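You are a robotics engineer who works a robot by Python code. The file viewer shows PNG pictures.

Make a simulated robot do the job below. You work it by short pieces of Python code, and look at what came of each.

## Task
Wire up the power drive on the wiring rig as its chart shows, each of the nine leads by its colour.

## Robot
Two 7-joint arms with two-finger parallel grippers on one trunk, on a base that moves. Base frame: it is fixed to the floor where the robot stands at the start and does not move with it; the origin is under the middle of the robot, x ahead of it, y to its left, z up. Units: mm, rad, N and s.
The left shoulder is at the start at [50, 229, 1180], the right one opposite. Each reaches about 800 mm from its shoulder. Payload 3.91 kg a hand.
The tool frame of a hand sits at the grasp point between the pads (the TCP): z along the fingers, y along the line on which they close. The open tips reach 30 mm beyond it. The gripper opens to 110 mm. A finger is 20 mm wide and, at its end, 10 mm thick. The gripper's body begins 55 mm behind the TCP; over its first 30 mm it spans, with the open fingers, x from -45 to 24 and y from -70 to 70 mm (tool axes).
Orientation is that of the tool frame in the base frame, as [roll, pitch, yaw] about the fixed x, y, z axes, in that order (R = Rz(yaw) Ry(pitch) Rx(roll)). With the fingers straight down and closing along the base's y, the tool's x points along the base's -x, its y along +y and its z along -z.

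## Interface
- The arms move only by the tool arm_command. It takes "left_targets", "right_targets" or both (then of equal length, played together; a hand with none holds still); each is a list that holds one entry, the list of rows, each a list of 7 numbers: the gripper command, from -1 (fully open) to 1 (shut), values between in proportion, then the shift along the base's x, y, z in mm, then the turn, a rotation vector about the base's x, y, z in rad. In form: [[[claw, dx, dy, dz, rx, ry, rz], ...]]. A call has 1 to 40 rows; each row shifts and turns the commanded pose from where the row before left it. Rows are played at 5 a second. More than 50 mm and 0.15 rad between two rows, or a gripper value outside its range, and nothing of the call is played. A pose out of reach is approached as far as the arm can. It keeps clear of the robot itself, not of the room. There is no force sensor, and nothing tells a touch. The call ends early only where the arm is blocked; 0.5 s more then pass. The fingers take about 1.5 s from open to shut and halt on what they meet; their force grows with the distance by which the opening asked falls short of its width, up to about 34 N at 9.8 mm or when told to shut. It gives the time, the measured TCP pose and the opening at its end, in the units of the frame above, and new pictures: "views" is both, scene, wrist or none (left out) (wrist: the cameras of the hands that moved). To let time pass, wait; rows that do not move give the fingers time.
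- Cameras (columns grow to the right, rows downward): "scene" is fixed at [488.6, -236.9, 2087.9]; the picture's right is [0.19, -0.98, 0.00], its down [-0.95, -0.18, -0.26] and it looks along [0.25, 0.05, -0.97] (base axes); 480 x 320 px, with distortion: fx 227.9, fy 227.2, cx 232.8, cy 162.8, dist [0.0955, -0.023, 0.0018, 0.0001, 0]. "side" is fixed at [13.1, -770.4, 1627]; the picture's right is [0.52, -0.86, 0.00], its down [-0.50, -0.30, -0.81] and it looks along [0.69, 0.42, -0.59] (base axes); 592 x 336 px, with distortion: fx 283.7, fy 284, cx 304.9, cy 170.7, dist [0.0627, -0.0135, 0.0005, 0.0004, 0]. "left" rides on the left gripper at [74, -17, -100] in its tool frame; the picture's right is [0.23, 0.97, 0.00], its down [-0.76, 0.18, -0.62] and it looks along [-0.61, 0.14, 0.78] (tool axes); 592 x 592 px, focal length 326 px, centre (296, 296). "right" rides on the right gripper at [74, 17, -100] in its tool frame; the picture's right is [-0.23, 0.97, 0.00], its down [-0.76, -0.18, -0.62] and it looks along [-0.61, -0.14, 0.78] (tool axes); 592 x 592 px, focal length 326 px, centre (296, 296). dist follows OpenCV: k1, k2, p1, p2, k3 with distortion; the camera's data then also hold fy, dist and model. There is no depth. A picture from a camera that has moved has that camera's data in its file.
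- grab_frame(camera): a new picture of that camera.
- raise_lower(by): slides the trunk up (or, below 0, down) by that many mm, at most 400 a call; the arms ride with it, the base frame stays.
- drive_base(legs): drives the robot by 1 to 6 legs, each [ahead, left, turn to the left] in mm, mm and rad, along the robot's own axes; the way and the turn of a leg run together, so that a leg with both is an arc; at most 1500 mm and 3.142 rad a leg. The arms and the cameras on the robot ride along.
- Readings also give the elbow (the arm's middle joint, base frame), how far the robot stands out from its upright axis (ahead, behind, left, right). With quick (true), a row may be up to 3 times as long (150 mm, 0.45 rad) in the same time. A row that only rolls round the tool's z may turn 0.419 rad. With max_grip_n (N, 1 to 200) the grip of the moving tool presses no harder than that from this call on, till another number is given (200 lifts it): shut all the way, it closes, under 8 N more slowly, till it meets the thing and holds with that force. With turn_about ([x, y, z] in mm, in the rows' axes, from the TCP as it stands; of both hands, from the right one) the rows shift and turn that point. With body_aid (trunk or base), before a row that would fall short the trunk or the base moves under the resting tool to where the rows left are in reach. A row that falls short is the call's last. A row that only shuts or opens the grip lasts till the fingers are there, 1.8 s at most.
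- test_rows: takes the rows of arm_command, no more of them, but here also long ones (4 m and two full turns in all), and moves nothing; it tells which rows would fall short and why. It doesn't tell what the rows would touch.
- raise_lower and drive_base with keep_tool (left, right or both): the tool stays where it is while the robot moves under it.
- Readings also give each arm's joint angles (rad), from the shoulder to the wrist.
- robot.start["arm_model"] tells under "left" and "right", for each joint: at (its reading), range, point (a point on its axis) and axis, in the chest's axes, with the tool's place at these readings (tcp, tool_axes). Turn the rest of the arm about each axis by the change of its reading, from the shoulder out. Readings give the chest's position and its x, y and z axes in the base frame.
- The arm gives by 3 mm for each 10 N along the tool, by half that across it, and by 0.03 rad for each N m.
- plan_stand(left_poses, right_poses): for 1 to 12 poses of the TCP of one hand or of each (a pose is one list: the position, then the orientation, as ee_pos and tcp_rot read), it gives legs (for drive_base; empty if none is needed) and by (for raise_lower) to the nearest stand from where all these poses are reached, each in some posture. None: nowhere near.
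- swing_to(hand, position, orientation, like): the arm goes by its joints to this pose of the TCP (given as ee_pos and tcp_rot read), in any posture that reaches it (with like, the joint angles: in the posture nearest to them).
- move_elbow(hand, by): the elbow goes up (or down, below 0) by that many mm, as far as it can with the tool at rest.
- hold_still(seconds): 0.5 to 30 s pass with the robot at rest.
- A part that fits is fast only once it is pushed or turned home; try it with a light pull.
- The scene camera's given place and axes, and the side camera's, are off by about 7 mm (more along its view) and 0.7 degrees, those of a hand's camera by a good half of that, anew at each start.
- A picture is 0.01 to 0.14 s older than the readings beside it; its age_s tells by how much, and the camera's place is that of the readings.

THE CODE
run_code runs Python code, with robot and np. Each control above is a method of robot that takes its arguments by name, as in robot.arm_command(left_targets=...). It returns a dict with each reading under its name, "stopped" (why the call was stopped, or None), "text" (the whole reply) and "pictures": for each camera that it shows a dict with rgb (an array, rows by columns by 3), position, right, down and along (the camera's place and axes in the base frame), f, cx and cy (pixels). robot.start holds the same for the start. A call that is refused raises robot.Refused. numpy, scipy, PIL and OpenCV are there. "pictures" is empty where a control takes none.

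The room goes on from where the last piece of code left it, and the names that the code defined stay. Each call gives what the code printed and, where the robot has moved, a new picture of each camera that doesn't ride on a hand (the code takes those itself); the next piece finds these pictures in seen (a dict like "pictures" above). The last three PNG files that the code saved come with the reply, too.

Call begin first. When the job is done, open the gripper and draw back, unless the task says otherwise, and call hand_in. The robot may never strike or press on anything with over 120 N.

Request:
begin()

```text
The code runs in /workdir/runs/start0.
time_s: 0.0
left_ee_pos: [350.5, 34.5, 1230.7]
left_tcp_rot: [-3.141, -0.001, 3.141]
left_width: 110.2
left_joint angles: [1.936, 0.314, -1.192, 1.705, -1.124, 1.979, -1.587]
left_elbow: [328.6, 306.9, 1293.7]
right_ee_pos: [362.1, -315.9, 1297.0]
right_tcp_rot: [-3.14, -0.001, 3.141]
right_width: 110.0
right_joint angles: [-0.187, 2.337, 0.674, 1.634, -0.764, 1.827, -2.627]
right_elbow: [105.7, -442.4, 1398.9]
trunk travel left (down, up): [-400.0, 103.0]
robot x, y, heading: [-1.4, 0.4, 0.002]
stands out: [409.0, 295.0, 370.0, 518.0]
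chest position: [0.2, 0.5, 1181.2]
chest axes: [[1.0, 0.0, 0.0], [0.0, 1.0, 0.0], [0.0, 0.0, 1.0]]
at 0 s; pictures: scene, side
```

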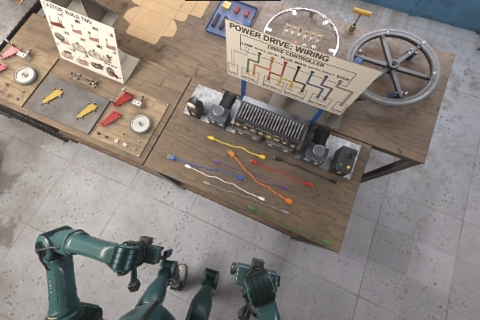

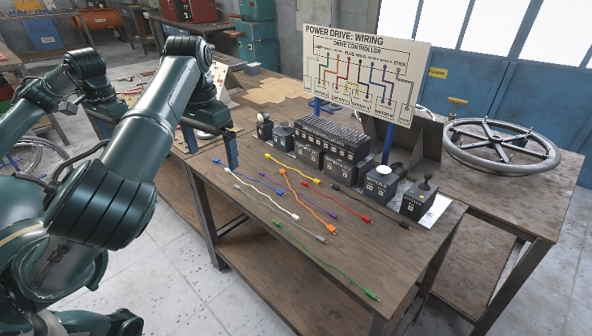

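```python
import os, json
from PIL import Image
print(robot.start.keys())
for k,v in robot.start.items():
    if k not in('pictures',): print(k, v)
for c,p in robot.start['pictures'].items():
    print(c,{k:v for k,v in p.items() if k!='rgb'})
    im=Image.fromarray(p['rgb']); im=im.resize((im.width*3,im.height*3),Image.LANCZOS); im.save(f'{c}_big.png')
print(os.getcwd(), os.listdir('.'))
```

```text
dict_keys(['stopped', 'text', 'time_s', 'left_ee_pos', 'left_tcp_rot', 'left_width', 'left_joint angles', 'left_elbow', 'right_ee_pos', 'right_tcp_rot', 'right_width', 'right_joint angles', 'right_elbow', 'trunk travel left (down, up)', 'robot x, y, heading', 'stands out', 'chest position', 'chest axes', 'pictures', 'arm_model'])
stopped None
text time_s: 0.0
left_ee_pos: [350.5, 34.5, 1230.7]
left_tcp_rot: [-3.141, -0.001, 3.141]
left_width: 110.2
left_joint angles: [1.936, 0.314, -1.192, 1.705, -1.124, 1.979, -1.587]
left_elbow: [328.6, 306.9, 1293.7]
right_ee_pos: [362.1, -315.9, 1297.0]
right_tcp_rot: [-3.14, -0.001, 3.141]
right_width: 110.0
right_joint angles: [-0.187, 2.337, 0.674, 1.634, -0.764, 1.827, -2.627]
right_elbow: [105.7, -442.4, 1398.9]
trunk travel left (down, up): [-400.0, 103.0]
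robot x, y, heading: [-1.4, 0.4, 0.002]
stands out: [409.0, 295.0, 370.0, 518.0]
chest position: [0.2, 0.5, 1181.2]
chest axes: [[1.0, 0.0, 0.0], [0.0, 1.0, 0.0], [0.0, 0.0, 1.0]]
time_s 0.0
left_ee_pos [350.5, 34.5, 1230.7]
left_tcp_rot [-3.141, -0.001, 3.141]
left_width 110.2
left_joint angles [1.936, 0.314, -1.192, 1.705, -1.124, 1.979, -1.587]
left_elbow [328.6, 306.9, 1293.7]
right_ee_pos [362.1, -315.9, 1297.0]
right_tcp_rot [-3.14, -0.001, 3.141]
right_width 110.0
right_joint angles [-0.187, 2.337, 0.674, 1.634, -0.764, 1.827, -2.627]
right_elbow [105.7, -442.4, 1398.9]
trunk travel left (down, up) [-400.0, 103.0]
robot x, y, heading [-1.4, 0.4, 0.002]
stands out [409.0, 295.0, 370.0, 518.0]
chest position [0.2, 0.5, 1181.2]
chest axes [[1.0, 0.0, 0.0], [0.0, 1.0, 0.0], [0.0, 0.0, 1.0]]
arm_model {'left': {'at': [1.93592, 0.31346, -1.19241, 1.70519, -1.12382, 1.97938, -1.58685], 'range': [[-1.15192, 2.96706], [-0.40143, 2.56563], [-2.56563, 2.56563], [0.03491, 2.51327], [-2.86234, 2.86234], [-2.00713, 2.00713], [-3.00197, 3.00197]], 'point': [[50.0, 164.6, 0.0], [50.0, 229.0, 0.0], [132.6, 257.7, 31.6], [328.2, 306.9, 114.3], [347.6, 222.6, 160.4], [350.8, 35.4, 241.5], [350.8, 35.4, 186.5]], 'axis': [[0.0, -1.0, 0.0], [-0.3571, 0.0, 0.9341], [-0.8885, -0.3083, -0.3397], [0.4383, -0.3514, -0.8273], [-0.0154, 0.9174, -0.3978], [0.9999, 0.0168, 0.0], [0.0, 0.0005, 1.0]], 'slides': [False, False, False, False, False, False, False], 'tcp': [350.8, 35.3, 51.5], 'tool_axes': [[-1.0, -0.0009, 0.0], [-0.0009, 1.0, -0.0005], [0.0, -0.0005, -1.0]]}, 'right': {'at': [-0.18675, 2.33612, 0.67387, 1.63363, -0.76445, 1.82771, -2.6269], 'range': [[-1.15192, 2.96706], [-0.40143, 2.56563], [-2.56563, 2.56563], [0.03491, 2.51327], [-2.86234, 2.86234], [-2.00713, 2.00713], [-3.00197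, 3.00197]], 'point': [[50.0, -164.6, 0.0], [50.0, -229.0, 0.0], [62.0, -296.1, 63.3], [106.9, -443.9, 217.0], [191.3, -412.0, 255.3], [363.0, -314.8, 307.1], [363.0, -314.8, 252.1]], 'axis': [[0.0, -1.0, 0.0], [-0.9826, 0.0, 0.1857], [0.1286, -0.7212, 0.6807], [-0.5085, 0.5414, 0.6696], [0.8417, 0.4767, 0.2538], [-0.4928, 0.8701, 0.0002], [-0.0003, 0.0, -1.0]], 'slides': [False, False, False, False, False, False, False], 'tcp': [363.0, -314.8, 117.1], 'tool_axes': [[-1.0, -0.0006, 0.0003], [-0.0006, 1.0, 0.0], [-0.0003, 0.0, -1.0]]}}
scene {'position': array([ 488.6, -236.9, 2087.9]), 'right': array([ 0.1909, -0.9816,  0.    ]), 'down': array([-0.9488, -0.1846, -0.2562]), 'along': array([ 0.2515,  0.0489, -0.9666]), 'f': 227.9, 'cx': 232.8, 'cy': 162.8, 'fy': 227.2, 'dist': array([ 0.0955, -0.023 ,  0.0018,  0.0001,  0.    ]), 'model': 'radial', 'age_s': 0.046}
right {'position': array([ 289.8, -296.8, 1397.1]), 'right': array([ 2.266e-01,  9.740e-01, -5.000e-04]), 'down': array([ 0.7626, -0.177 ,  0.6222]), 'along': array([ 0.6058, -0.1414, -0.7828]), 'f': 325.8, 'cx': 296.0, 'cy': 296.0, 'age_s': 0.033}
left {'position': array([ 277.2,   19.9, 1330.7]), 'right': array([-0.2287,  0.9735, -0.0019]), 'down': array([0.7616, 0.1802, 0.6225]), 'along': array([ 0.6064,  0.141 , -0.7826]), 'f': 325.8, 'cx': 296.0, 'cy': 296.0, 'age_s': 0.028}
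side {'position': array([  13.1, -770.4, 1627. ]), 'right': array([ 0.5161, -0.8565,  0.    ]), 'down': array([-0.5025, -0.3027, -0.8099]), 'along': array([ 0.6937,  0.4179, -0.5866]), 'f': 283.7, 'cx': 304.9, 'cy': 170.7, 'fy': 284.0, 'dist': array([ 0.0627, -0.0135,  0.0005,  0.0004,  0.    ]), 'model': 'radial', 'age_s': 0.052}
/workdir/runs/start0 ['now.json', '.link', '.new', 'left_big.png', '.mark', 'side_big.png', '.shown', 'printed.txt', 'scene_big.png', 'pics', 'right_big.png']
at 0 s; pictures: right_big.png, left_big.png, side_big.png
```

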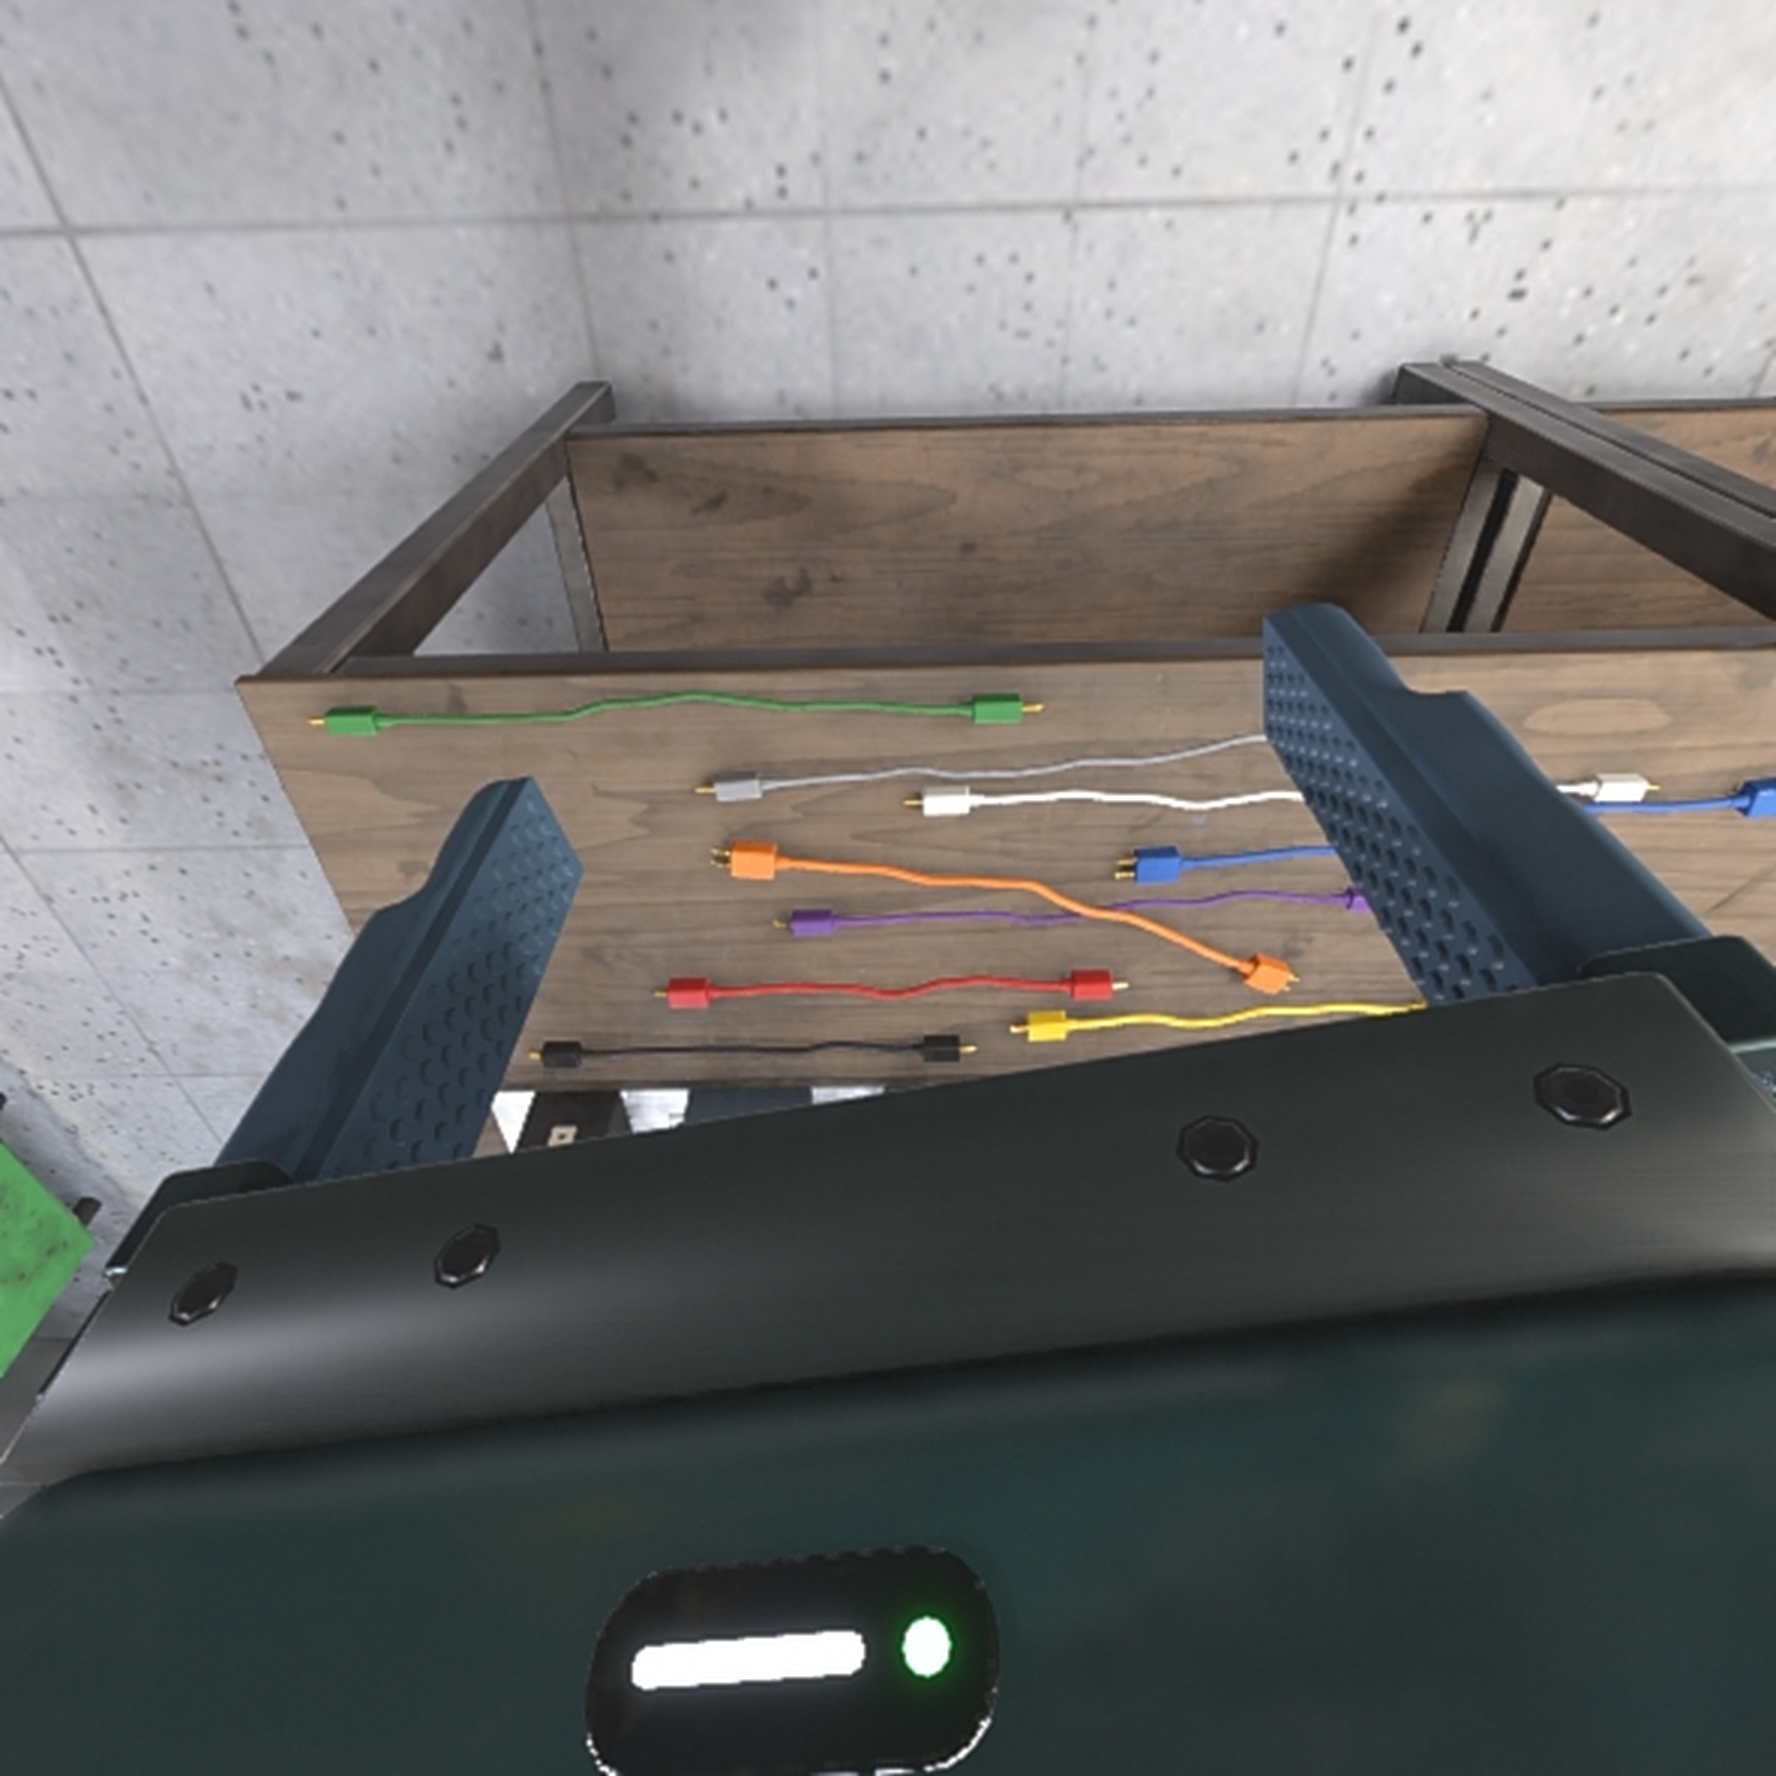

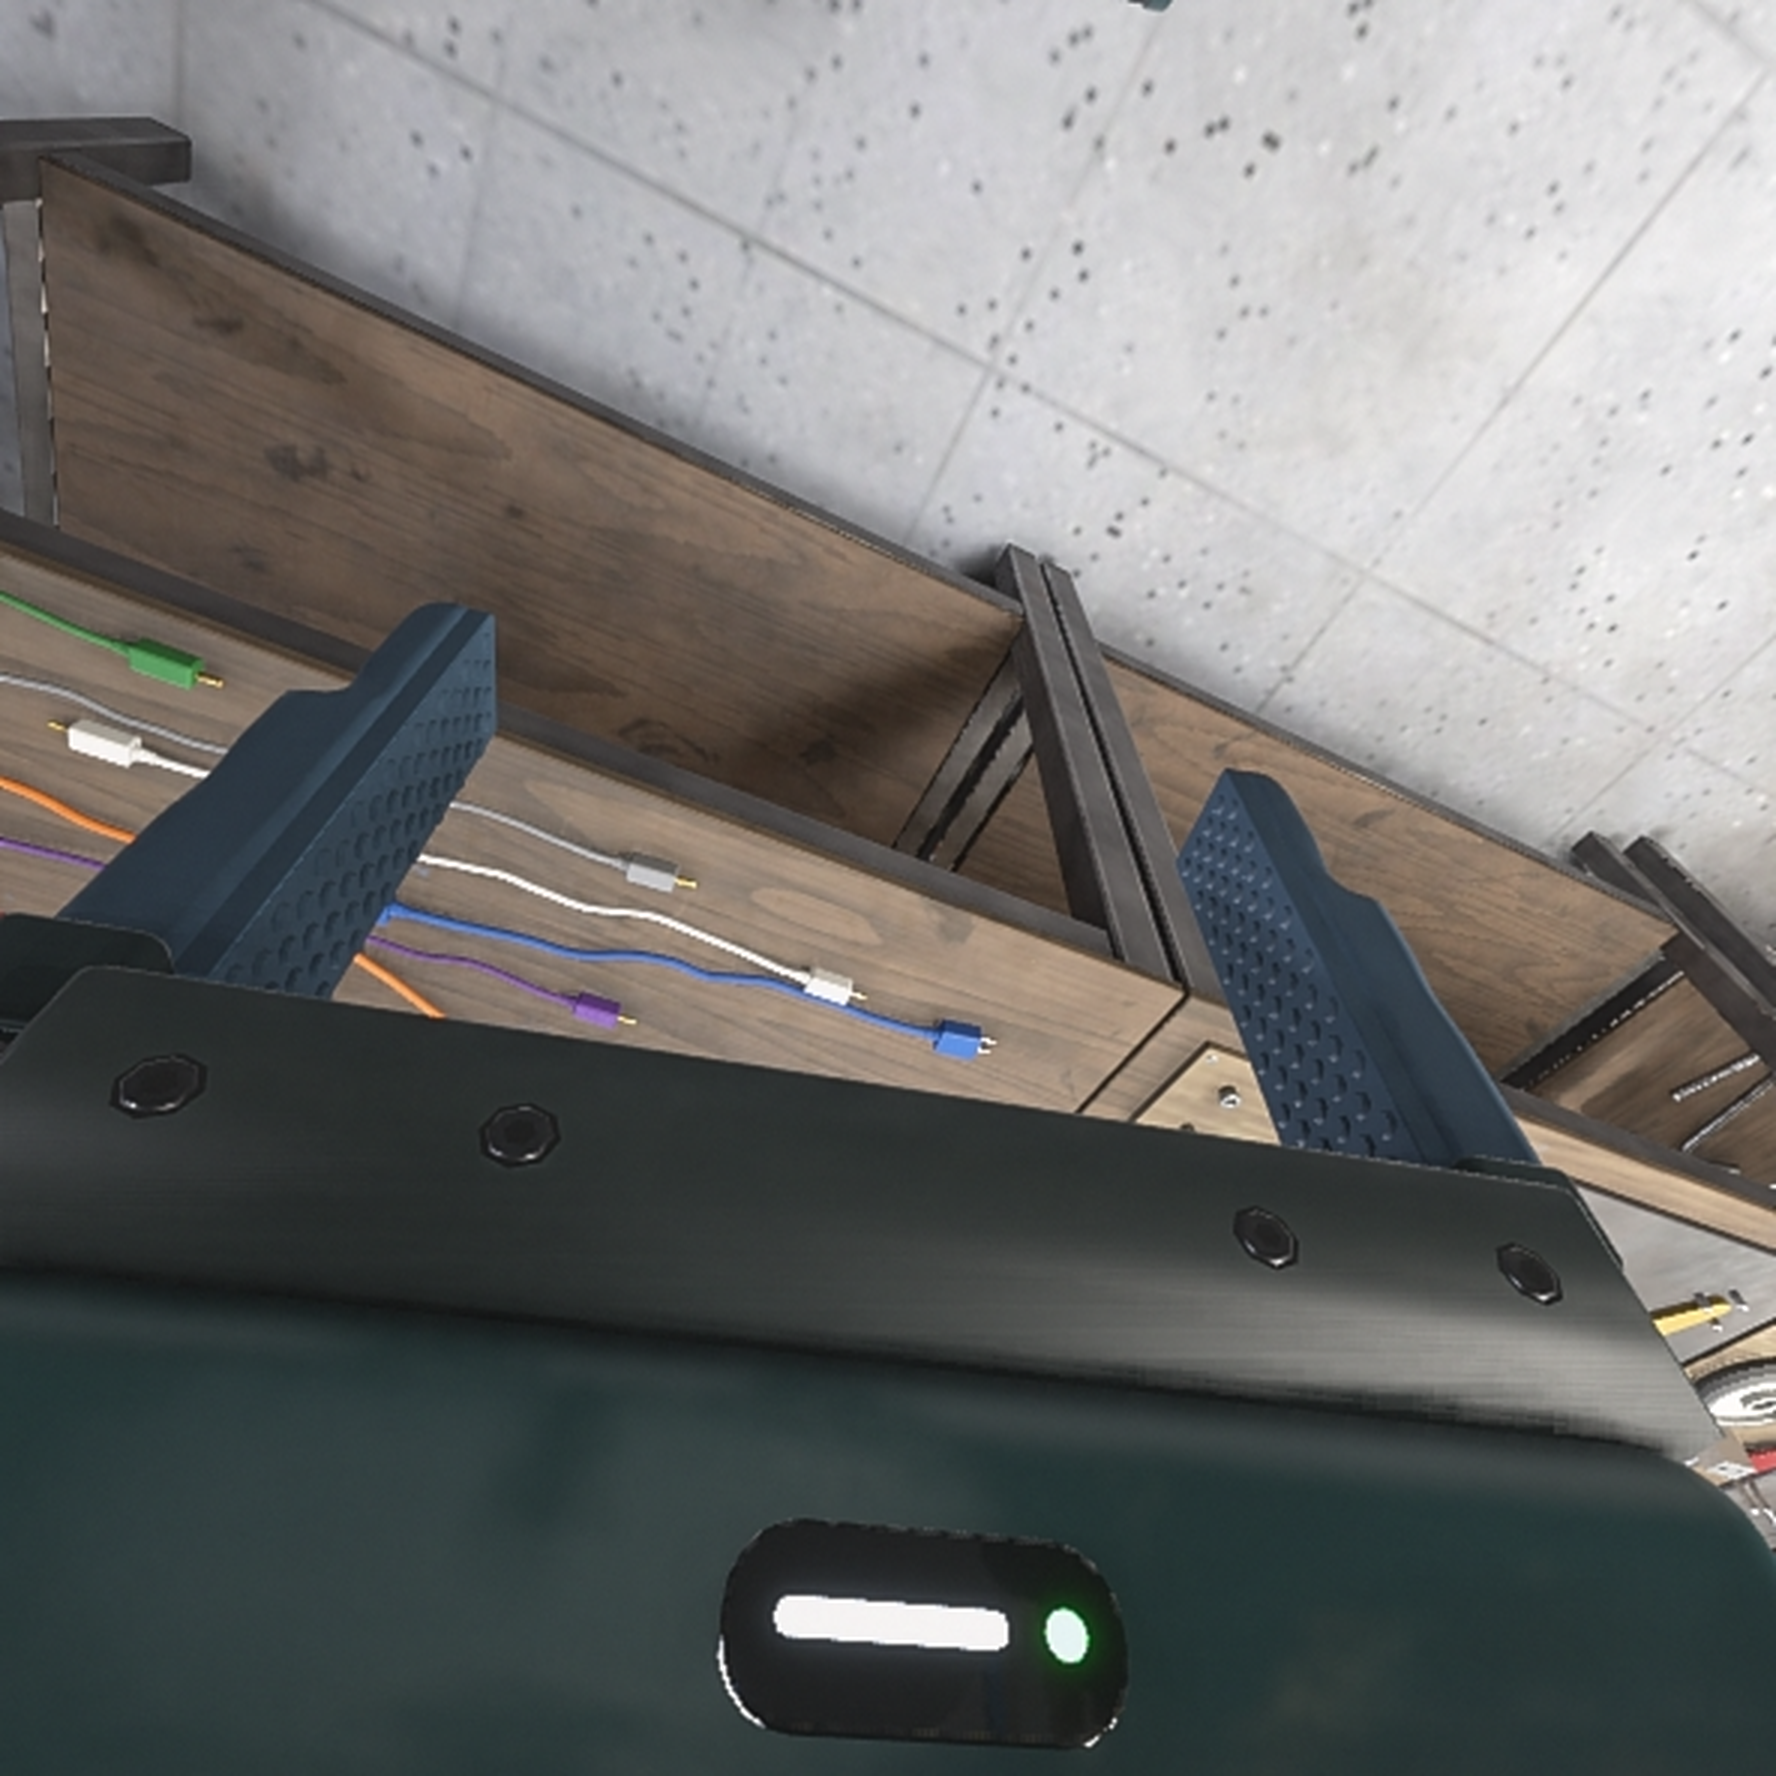

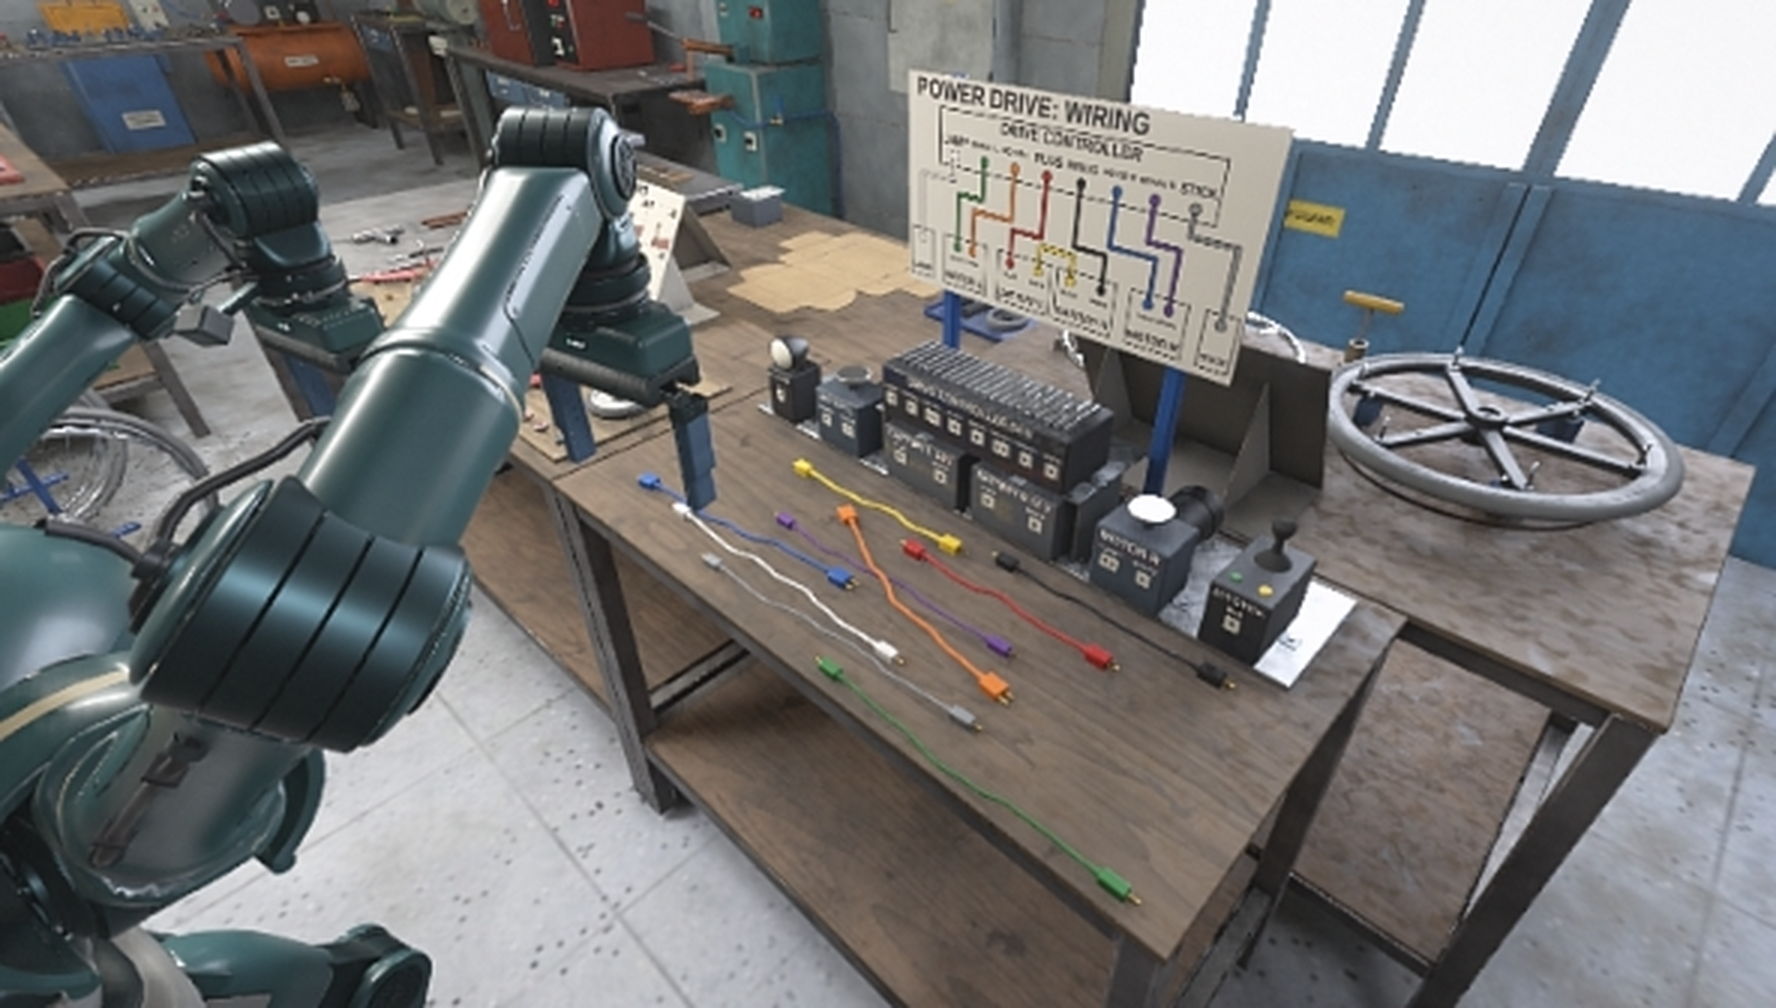

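View /workdir/runs/start0/scene_big.png

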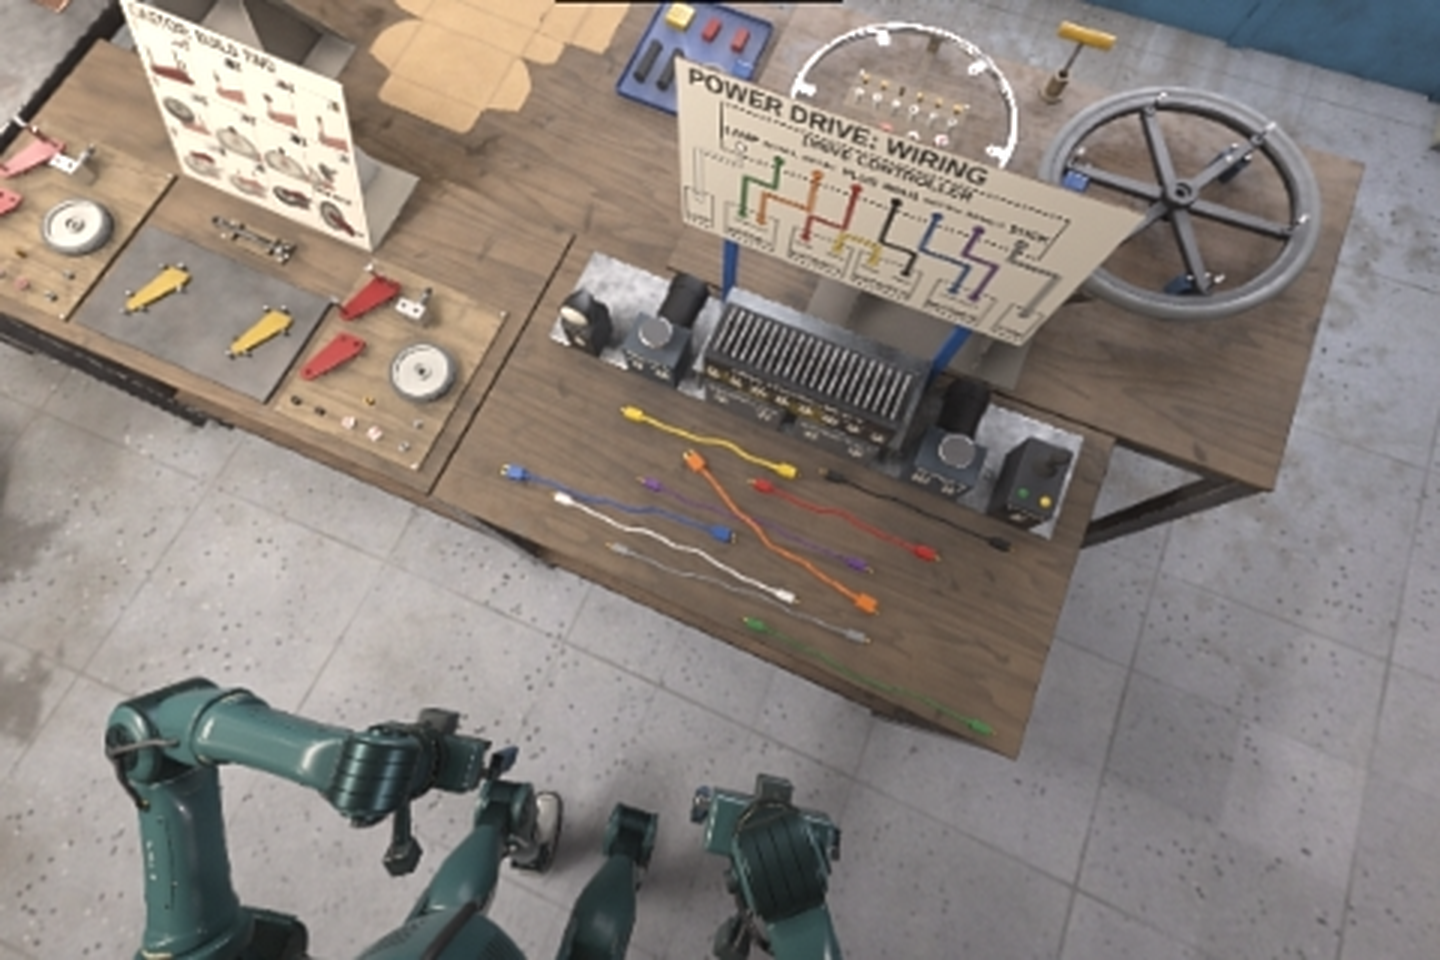

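```python
lib = r'''
import numpy as np, cv2
from PIL import Image, ImageDraw
from scipy.spatial.transform import Rotation as Rot
np.set_printoptions(precision=2, suppress=True, linewidth=160)
def camR(p): return np.array([p['right'],p['down'],p['along']]).T
def Kmat(p): return np.array([[p['f'],0,p['cx']],[0,p.get('fy',p['f']),p['cy']],[0,0,1.]])
def ray(p,u,v):
    d=np.array(p.get('dist',np.zeros(5)),float)
    x=cv2.undistortPoints(np.array([[[u,v]]],float),Kmat(p),d)[0,0]
    r=camR(p)@np.array([x[0],x[1],1.]); return np.array(p['position'],float), r/np.linalg.norm(r)
def proj(p,X):
    X=np.atleast_2d(np.array(X,float)); Xc=(X-np.array(p['position']))@camR(p)
    d=np.array(p.get('dist',np.zeros(5)),float)
    uv,_=cv2.projectPoints(Xc.reshape(-1,1,3),np.zeros(3),np.zeros(3),Kmat(p),d)
    uv=uv.reshape(-1,2); return uv[0] if len(uv)==1 else uv
def tri(obs):
    A=np.zeros((3,3));b=np.zeros(3);rs=[]
    for p,u,v in obs:
        o,r=ray(p,u,v); M=np.eye(3)-np.outer(r,r); A+=M; b+=M@o; rs.append((o,M))
    X=np.linalg.solve(A,b); return X,[round(float(np.linalg.norm(M@(X-o))),1) for o,M in rs]
def onz(p,u,v,z):
    o,r=ray(p,u,v); return o+r*(z-o[2])/r[2]
def onplane(p,u,v,P0,n):
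    o,r=ray(p,u,v); return o+r*((np.array(P0)-o)@n)/(r@n)
'''
open('lib1.py','w').write(lib); exec(lib)
P=robot.start['pictures']; S,D,Rr,L=P['scene'],P['side'],P['right'],P['left']
def o3(p,u,v): return (p,(u+.5)/3-.5,(v+.5)/3-.5)
pts={
'corner FR':[o3(S,1017,757),o3(D,1168,962),o3(Rr,238,680)],
'corner FL':[o3(S,432,493),o3(D,555,483),o3(L,1187,990)],
'corner BR':[o3(S,1112,438),o3(D,1403,617)],
'green R':[o3(S,980,727),o3(D,1115,885),o3(Rr,352,720)],
'green L':[o3(S,755,625),o3(D,830,670),o3(Rr,997,708),o3(L,165,665)],
'blue L':[o3(S,515,473),o3(D,650,483),o3(L,958,1038)],
'black R':[o3(S,1000,545),o3(D,1212,675),o3(Rr,560,1053)],
'yellow R':[o3(S,787,470),o3(D,950,544),o3(Rr,1047,1025)],
'chart TL':[o3(S,677,57),o3(D,909,70)],
'chart TR':[o3(S,1145,210),o3(D,1293,130)],
'chart BR':[o3(S,1022,345),o3(D,1229,385)],
'chart BL':[o3(S,683,222),o3(D,910,280)],
'motorR disc':[o3(S,957,449),o3(D,1152,509)],
'motorL disc':[o3(S,655,332),o3(D,853,373)],
'stick sock':[o3(S,1018,520),o3(D,1231,625)],
'ctl sock R':[o3(S,877,436),o3(D,1052,471)],
'ctl sock L':[o3(S,712,372),o3(D,892,397)],
}
for k,o in pts.items(): print(k,*tri(o))
```

```text
corner FR [ 465.54 -763.6   845.44] [13.5, 4.0, 10.6]
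corner FL [703.97 324.4  842.84] [13.9, 7.0, 10.1]
corner BR [1039.61 -885.78  873.32] [7.3, 7.3]
green R [ 499.75 -698.4   860.72] [11.9, 2.7, 10.4]
green L [ 585.54 -304.44  857.42] [13.6, 3.1, 7.2, 5.1]
blue L [770.34 178.73 856.69] [10.8, 5.9, 7.1]
black R [ 811.27 -705.01  864.  ] [14.6, 3.7, 13.1]
yellow R [ 870.55 -314.19  865.33] [14.2, 3.8, 12.4]
chart TL [1166.11  -72.36 1421.46] [7.1, 7.1]
chart TR [1058.53 -609.84 1419.64] [5.7, 5.7]
chart BR [1046.92 -613.67 1128.87] [7.5, 7.5]
chart BL [1169.2   -71.22 1119.62] [7.4, 7.4]
motorR disc [ 915.34 -579.04 1004.72] [6.0, 6.0]
motorL disc [1028.62  -48.09 1006.76] [6.3, 6.3]
stick sock [ 834.85 -710.88  937.  ] [6.4, 6.4]
ctl sock R [ 906.74 -445.97 1021.45] [6.0, 6.0]
ctl sock L [ 967.25 -160.57 1022.72] [5.6, 5.6]
at 0 s; pictures: none, as the robot has not moved
```

```python
import time
print('knee',tri([o3(S,630,830),o3(D,385,965)]))
print('foot',onz(S,(540+.5)/3-.5,(793+.5)/3-.5,30))
lib2=r'''
ST={}
def upd(r):
    for k,v in r.items():
        if k not in('pictures','text'): ST[k]=v
    if r.get('stopped'): print('STOPPED:',r['stopped'])
    return r
def pose(h): return np.array(ST[h+'_ee_pos'],float), Rot.from_euler('xyz',ST[h+'_tcp_rot']).as_matrix()
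def Rz(a): return Rot.from_rotvec([0,0,a]).as_matrix()
def Ry(a): return Rot.from_rotvec([0,a,0]).as_matrix()
def Rx(a): return Rot.from_rotvec([a,0,0]).as_matrix()
R0=np.diag([-1.,1,-1])
def eul(R): return [float(x) for x in Rot.from_matrix(R).as_euler('xyz')]
def save(p,name,s=2,box=None,flip=False):
    im=Image.fromarray(p['rgb'])
    if box: im=im.crop(box)
    im=im.resize((int(im.width*s),int(im.height*s)),Image.LANCZOS)
    if flip: im=im.rotate(180)
    im.save(name+'.png')
def grab(c):
    r=robot.grab_frame(camera=c); upd(r); return r['pictures'][c]
'''
open('lib2.py','w').write(lib2); exec(lib2)
upd(robot.start)
r=robot.grab_frame(camera='left'); print(r['text'], r.keys())
print([m for m in dir(robot) if not m.startswith('_')])
```

```text
knee (array([ 164.17, -147.23,  786.48]), [53.8, 53.8])
foot [ 97.96 130.2   30.  ]
taken dict_keys(['stopped', 'text', 'taken', 'pictures'])
['Refused', 'start']
at 0 s; pictures: none, as the robot has not moved
```

```python
r=upd(robot.drive_base(legs=[[0,0,-0.217],[200,-90,0]])); print(r['text'])
```

```text
time_s: 2.8
left_ee_pos: [524.5, -173.8, 1231.3]
left_tcp_rot: [3.141, 0.001, 2.923]
left_width: 110.2
left_joint angles: [1.936, 0.314, -1.192, 1.705, -1.124, 1.979, -1.587]
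left_elbow: [561.8, 94.0, 1294.3]
right_ee_pos: [460.4, -518.9, 1296.1]
right_tcp_rot: [3.14, 0.001, 2.922]
right_width: 110.0
right_joint angles: [-0.187, 2.337, 0.674, 1.634, -0.764, 1.827, -2.627]
right_elbow: [181.2, -588.8, 1397.8]
trunk travel left (down, up): [-400.0, 103.0]
robot x, y, heading: [173.8, -130.6, -0.222]
stands out: [410.0, 295.0, 370.0, 518.0]
chest position: [175.5, -132.1, 1179.6]
chest axes: [[0.9758, -0.2187, -0.0007], [0.2187, 0.9758, 0.0004], [0.0006, -0.0005, 1.0]]
at 3 s; pictures: scene, side
```

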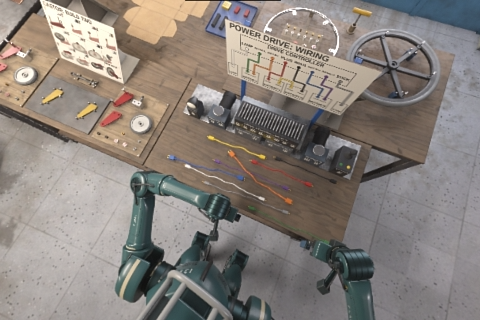

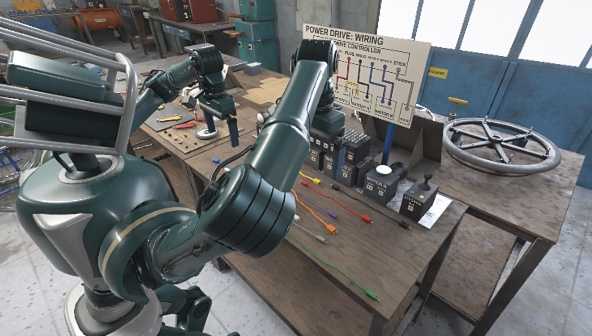

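```python
lib3=r'''
TH=-0.215; TO=np.array([585.,-220,0]); RT=Rz(TH)
def W(p): return TO+RT@np.array(p,float)
def T(p): return RT.T@(np.array(p,float)-TO)
def poseT(h):
    p,R=pose(h); return T(p), RT.T@R
def camT(p):
    q=dict(p); q['position']=T(p['position'])
    for k in('right','down','along'): q[k]=RT.T@np.array(p[k],float)
    return q
def ori(tilt=0,yaw=0,flip=False):
    # tilt (deg): fingers lean from straight down to pointing along yaw; flip: camera on the far/top side
    R=Rz(np.radians(yaw))@Ry(-np.radians(tilt))@R0
    return R@Rz(np.pi) if flip else R
GR={'left':-1.,'right':-1.}
def gval(w): return float(np.clip(1-2*w/110.,-1,1))
def mkrows(p0,R0_,p1,R1,g,step=40,astep=0.12):
    d=RT@(np.array(p1,float)-p0); rv=RT@Rot.from_matrix(R1@R0_.T).as_rotvec()
    n=int(max(1,np.ceil(np.linalg.norm(d)/step),np.ceil(np.linalg.norm(rv)/astep)))
    return [[float(g)]+[float(x) for x in d/n]+[float(x) for x in rv/n] for i in range(n)]
def pathrows(h,wps,g=None,step=40,astep=0.12):
    p,R=poseT(h); rows=[]
    if g is None: g=GR[h]
    for p1,R1 in wps:
        p1=p if p1 is None else np.array(p1,float); R1=R if R1 is None else R1
        rows+=mkrows(p,R,p1,R1,g,step,astep); p,R=p1,R1
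    return rows,p,R
def test(h,wps):
    rows,_,_=pathrows(h,wps,step=50,astep=.15)
    r=robot.test_rows(**{h+'_targets':[rows]}); return r
def rep(h):
    p,R=poseT(h); print(h,'T',p,'z',R[:,2],'y',R[:,1],'w',ST[h+'_width'],'q',np.array(ST[h+'_joint angles']),'elb',T(ST[h+'_elbow']).round())
'''
open('lib3.py','w').write(lib3); exec(lib3)
rep('left');rep('right')
r=test('left',[((200,20,1320),ori(55))]); print(r)
r=test('right',[((200,-200,1200),ori(40))]); print(r)
```

```text
left T [ -68.96   32.23 1231.3 ] z [ 0.  0. -1.] y [0. 1. 0.] w 110.2 q [ 1.94  0.31 -1.19  1.71 -1.12  1.98 -1.59] elb [ -90.  302. 1294.]
right T [ -57.96 -318.6  1296.1 ] z [ 0.  0. -1.] y [0. 1. 0.] w 110.0 q [-0.19  2.34  0.67  1.63 -0.76  1.83 -2.63] elb [-316. -446. 1398.]
{'stopped': None, 'text': 'every row is in reach', 'every row is in reach': '', 'pictures': {}}
{'stopped': None, 'text': 'every row is in reach', 'every row is in reach': '', 'pictures': {}}
at 3 s; pictures: scene, side
```

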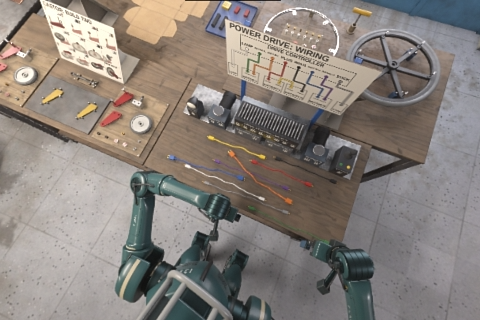

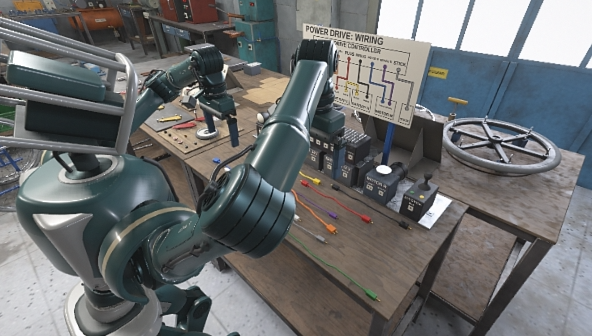

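```python
lib4=r'''
def go(h,wps,g=None,step=40,astep=0.12,views='none',**kw):
    if g is not None: GR[h]=g
    rows,p,R=pathrows(h,wps,None,step,astep)
    while rows:
        r=upd(robot.arm_command(**{h+'_targets':[rows[:40]]},views=views,**kw)); rows=rows[40:]
        if r.get('stopped'): print(r['text'][:600]); break
    p2,R2=poseT(h); e=np.linalg.norm(p2-p); a=Rot.from_matrix(R2@R.T).magnitude()
    if e>2.5 or a>0.02: print('  go err',p2-p,round(a,3))
    return r
SH={}
def shot(h,name=None,s=2,box=None,flip=False):
    p=camT(grab(h)); 
    if h in('left','right'): p['tcp']=poseT(h); p['hand']=h; p['width']=ST[h+'_width']
    if name: SH[name]=p; save(p,name,s,box,flip)
    return p
'''
open('lib4.py','w').write(lib4); exec(lib4)
print(test('left',[((280,20,1330),ori(62,-10))])['text'])
r=go('left',[((280,20,1330),ori(62,-10))]); rep('left')
p=shot('left','chart',s=3,flip=True)
```

```text
every row is in reach
  go err [0.37 2.43 1.3 ] 0.004
left T [ 280.37   22.43 1331.3 ] z [ 0.87 -0.15 -0.47] y [0.18 0.98 0.  ] w 110.2 q [ 2.03  0.13 -1.58  0.9  -1.91  1.03 -2.41] elb [ -89.  248. 1319.]
at 5 s; pictures: scene, side, chart.png
```

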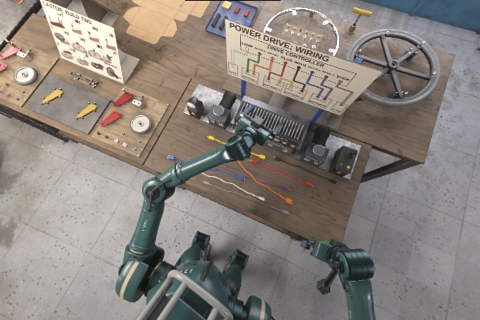

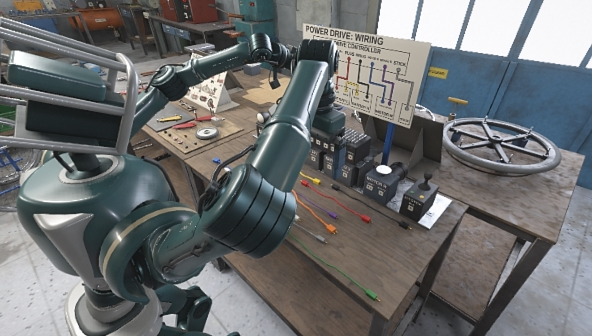

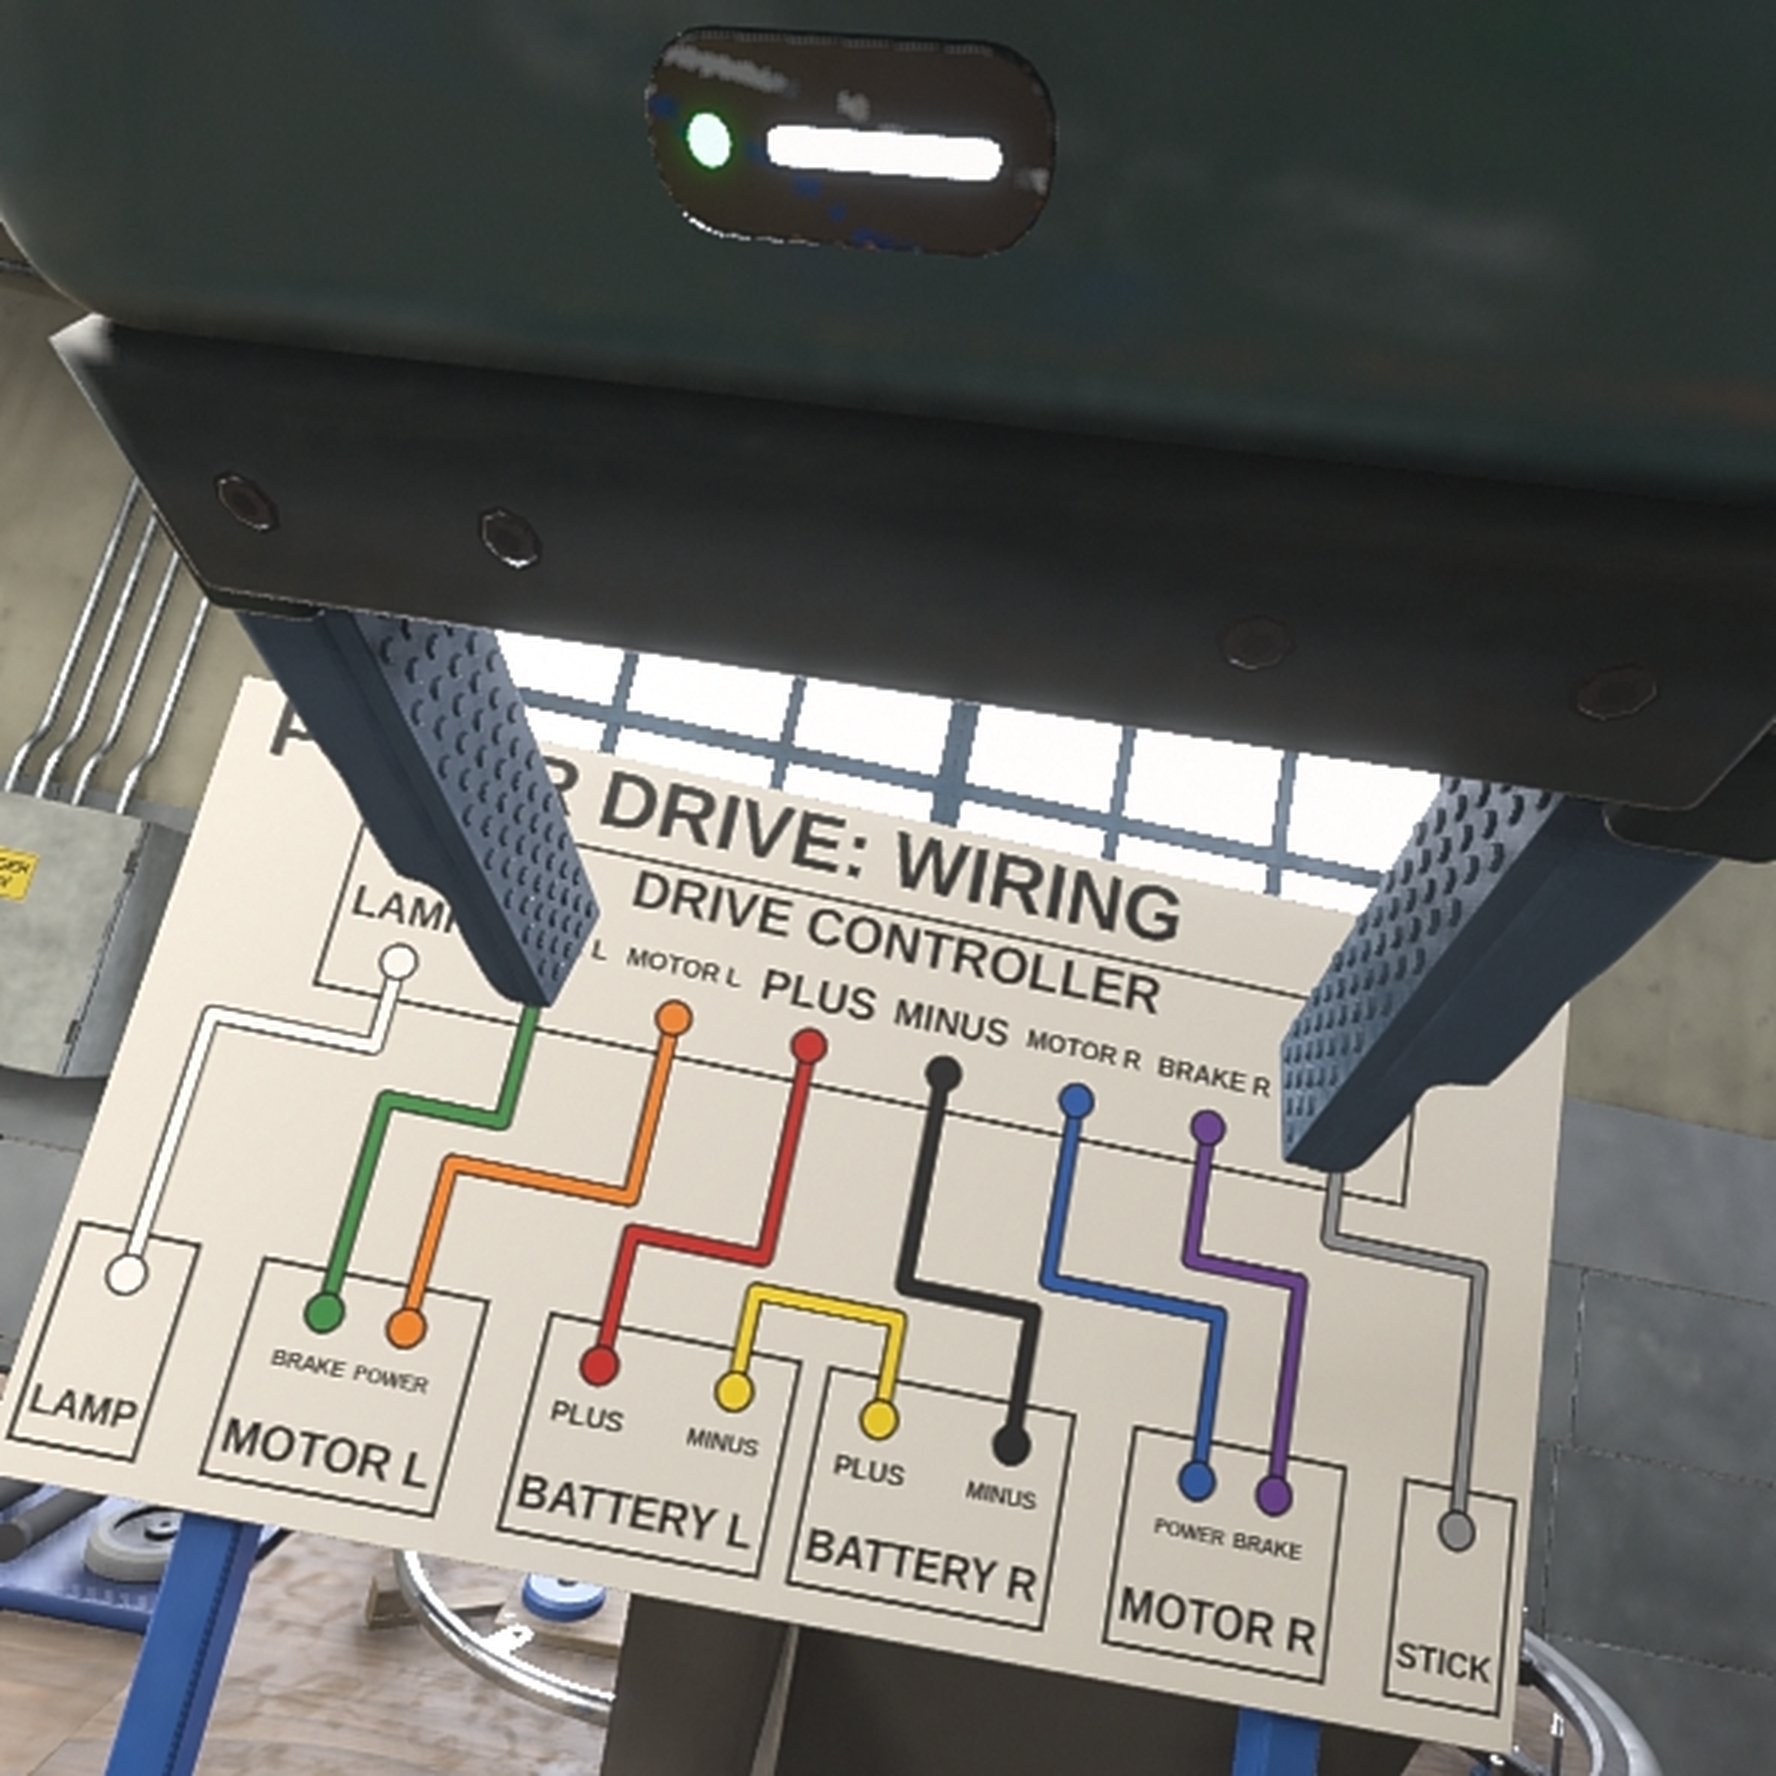

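```python
wp=[((200,60,1250),ori(50,-5)),((220,0,1090),ori(45,-10))]
print(test('left',wp)['text'])
r=go('left',wp); rep('left')
p=shot('left','rig0',s=3,flip=True)
```

```text
every row is in reach
left T [ 218.12   -1.4  1090.5 ] z [ 0.7  -0.12 -0.71] y [ 0.17  0.98 -0.  ] w 110.2 q [ 1.79  0.23 -1.76  1.35 -2.02  1.06 -2.01] elb [ -67.  281. 1243.]
at 7 s; pictures: scene, side, rig0.png
```

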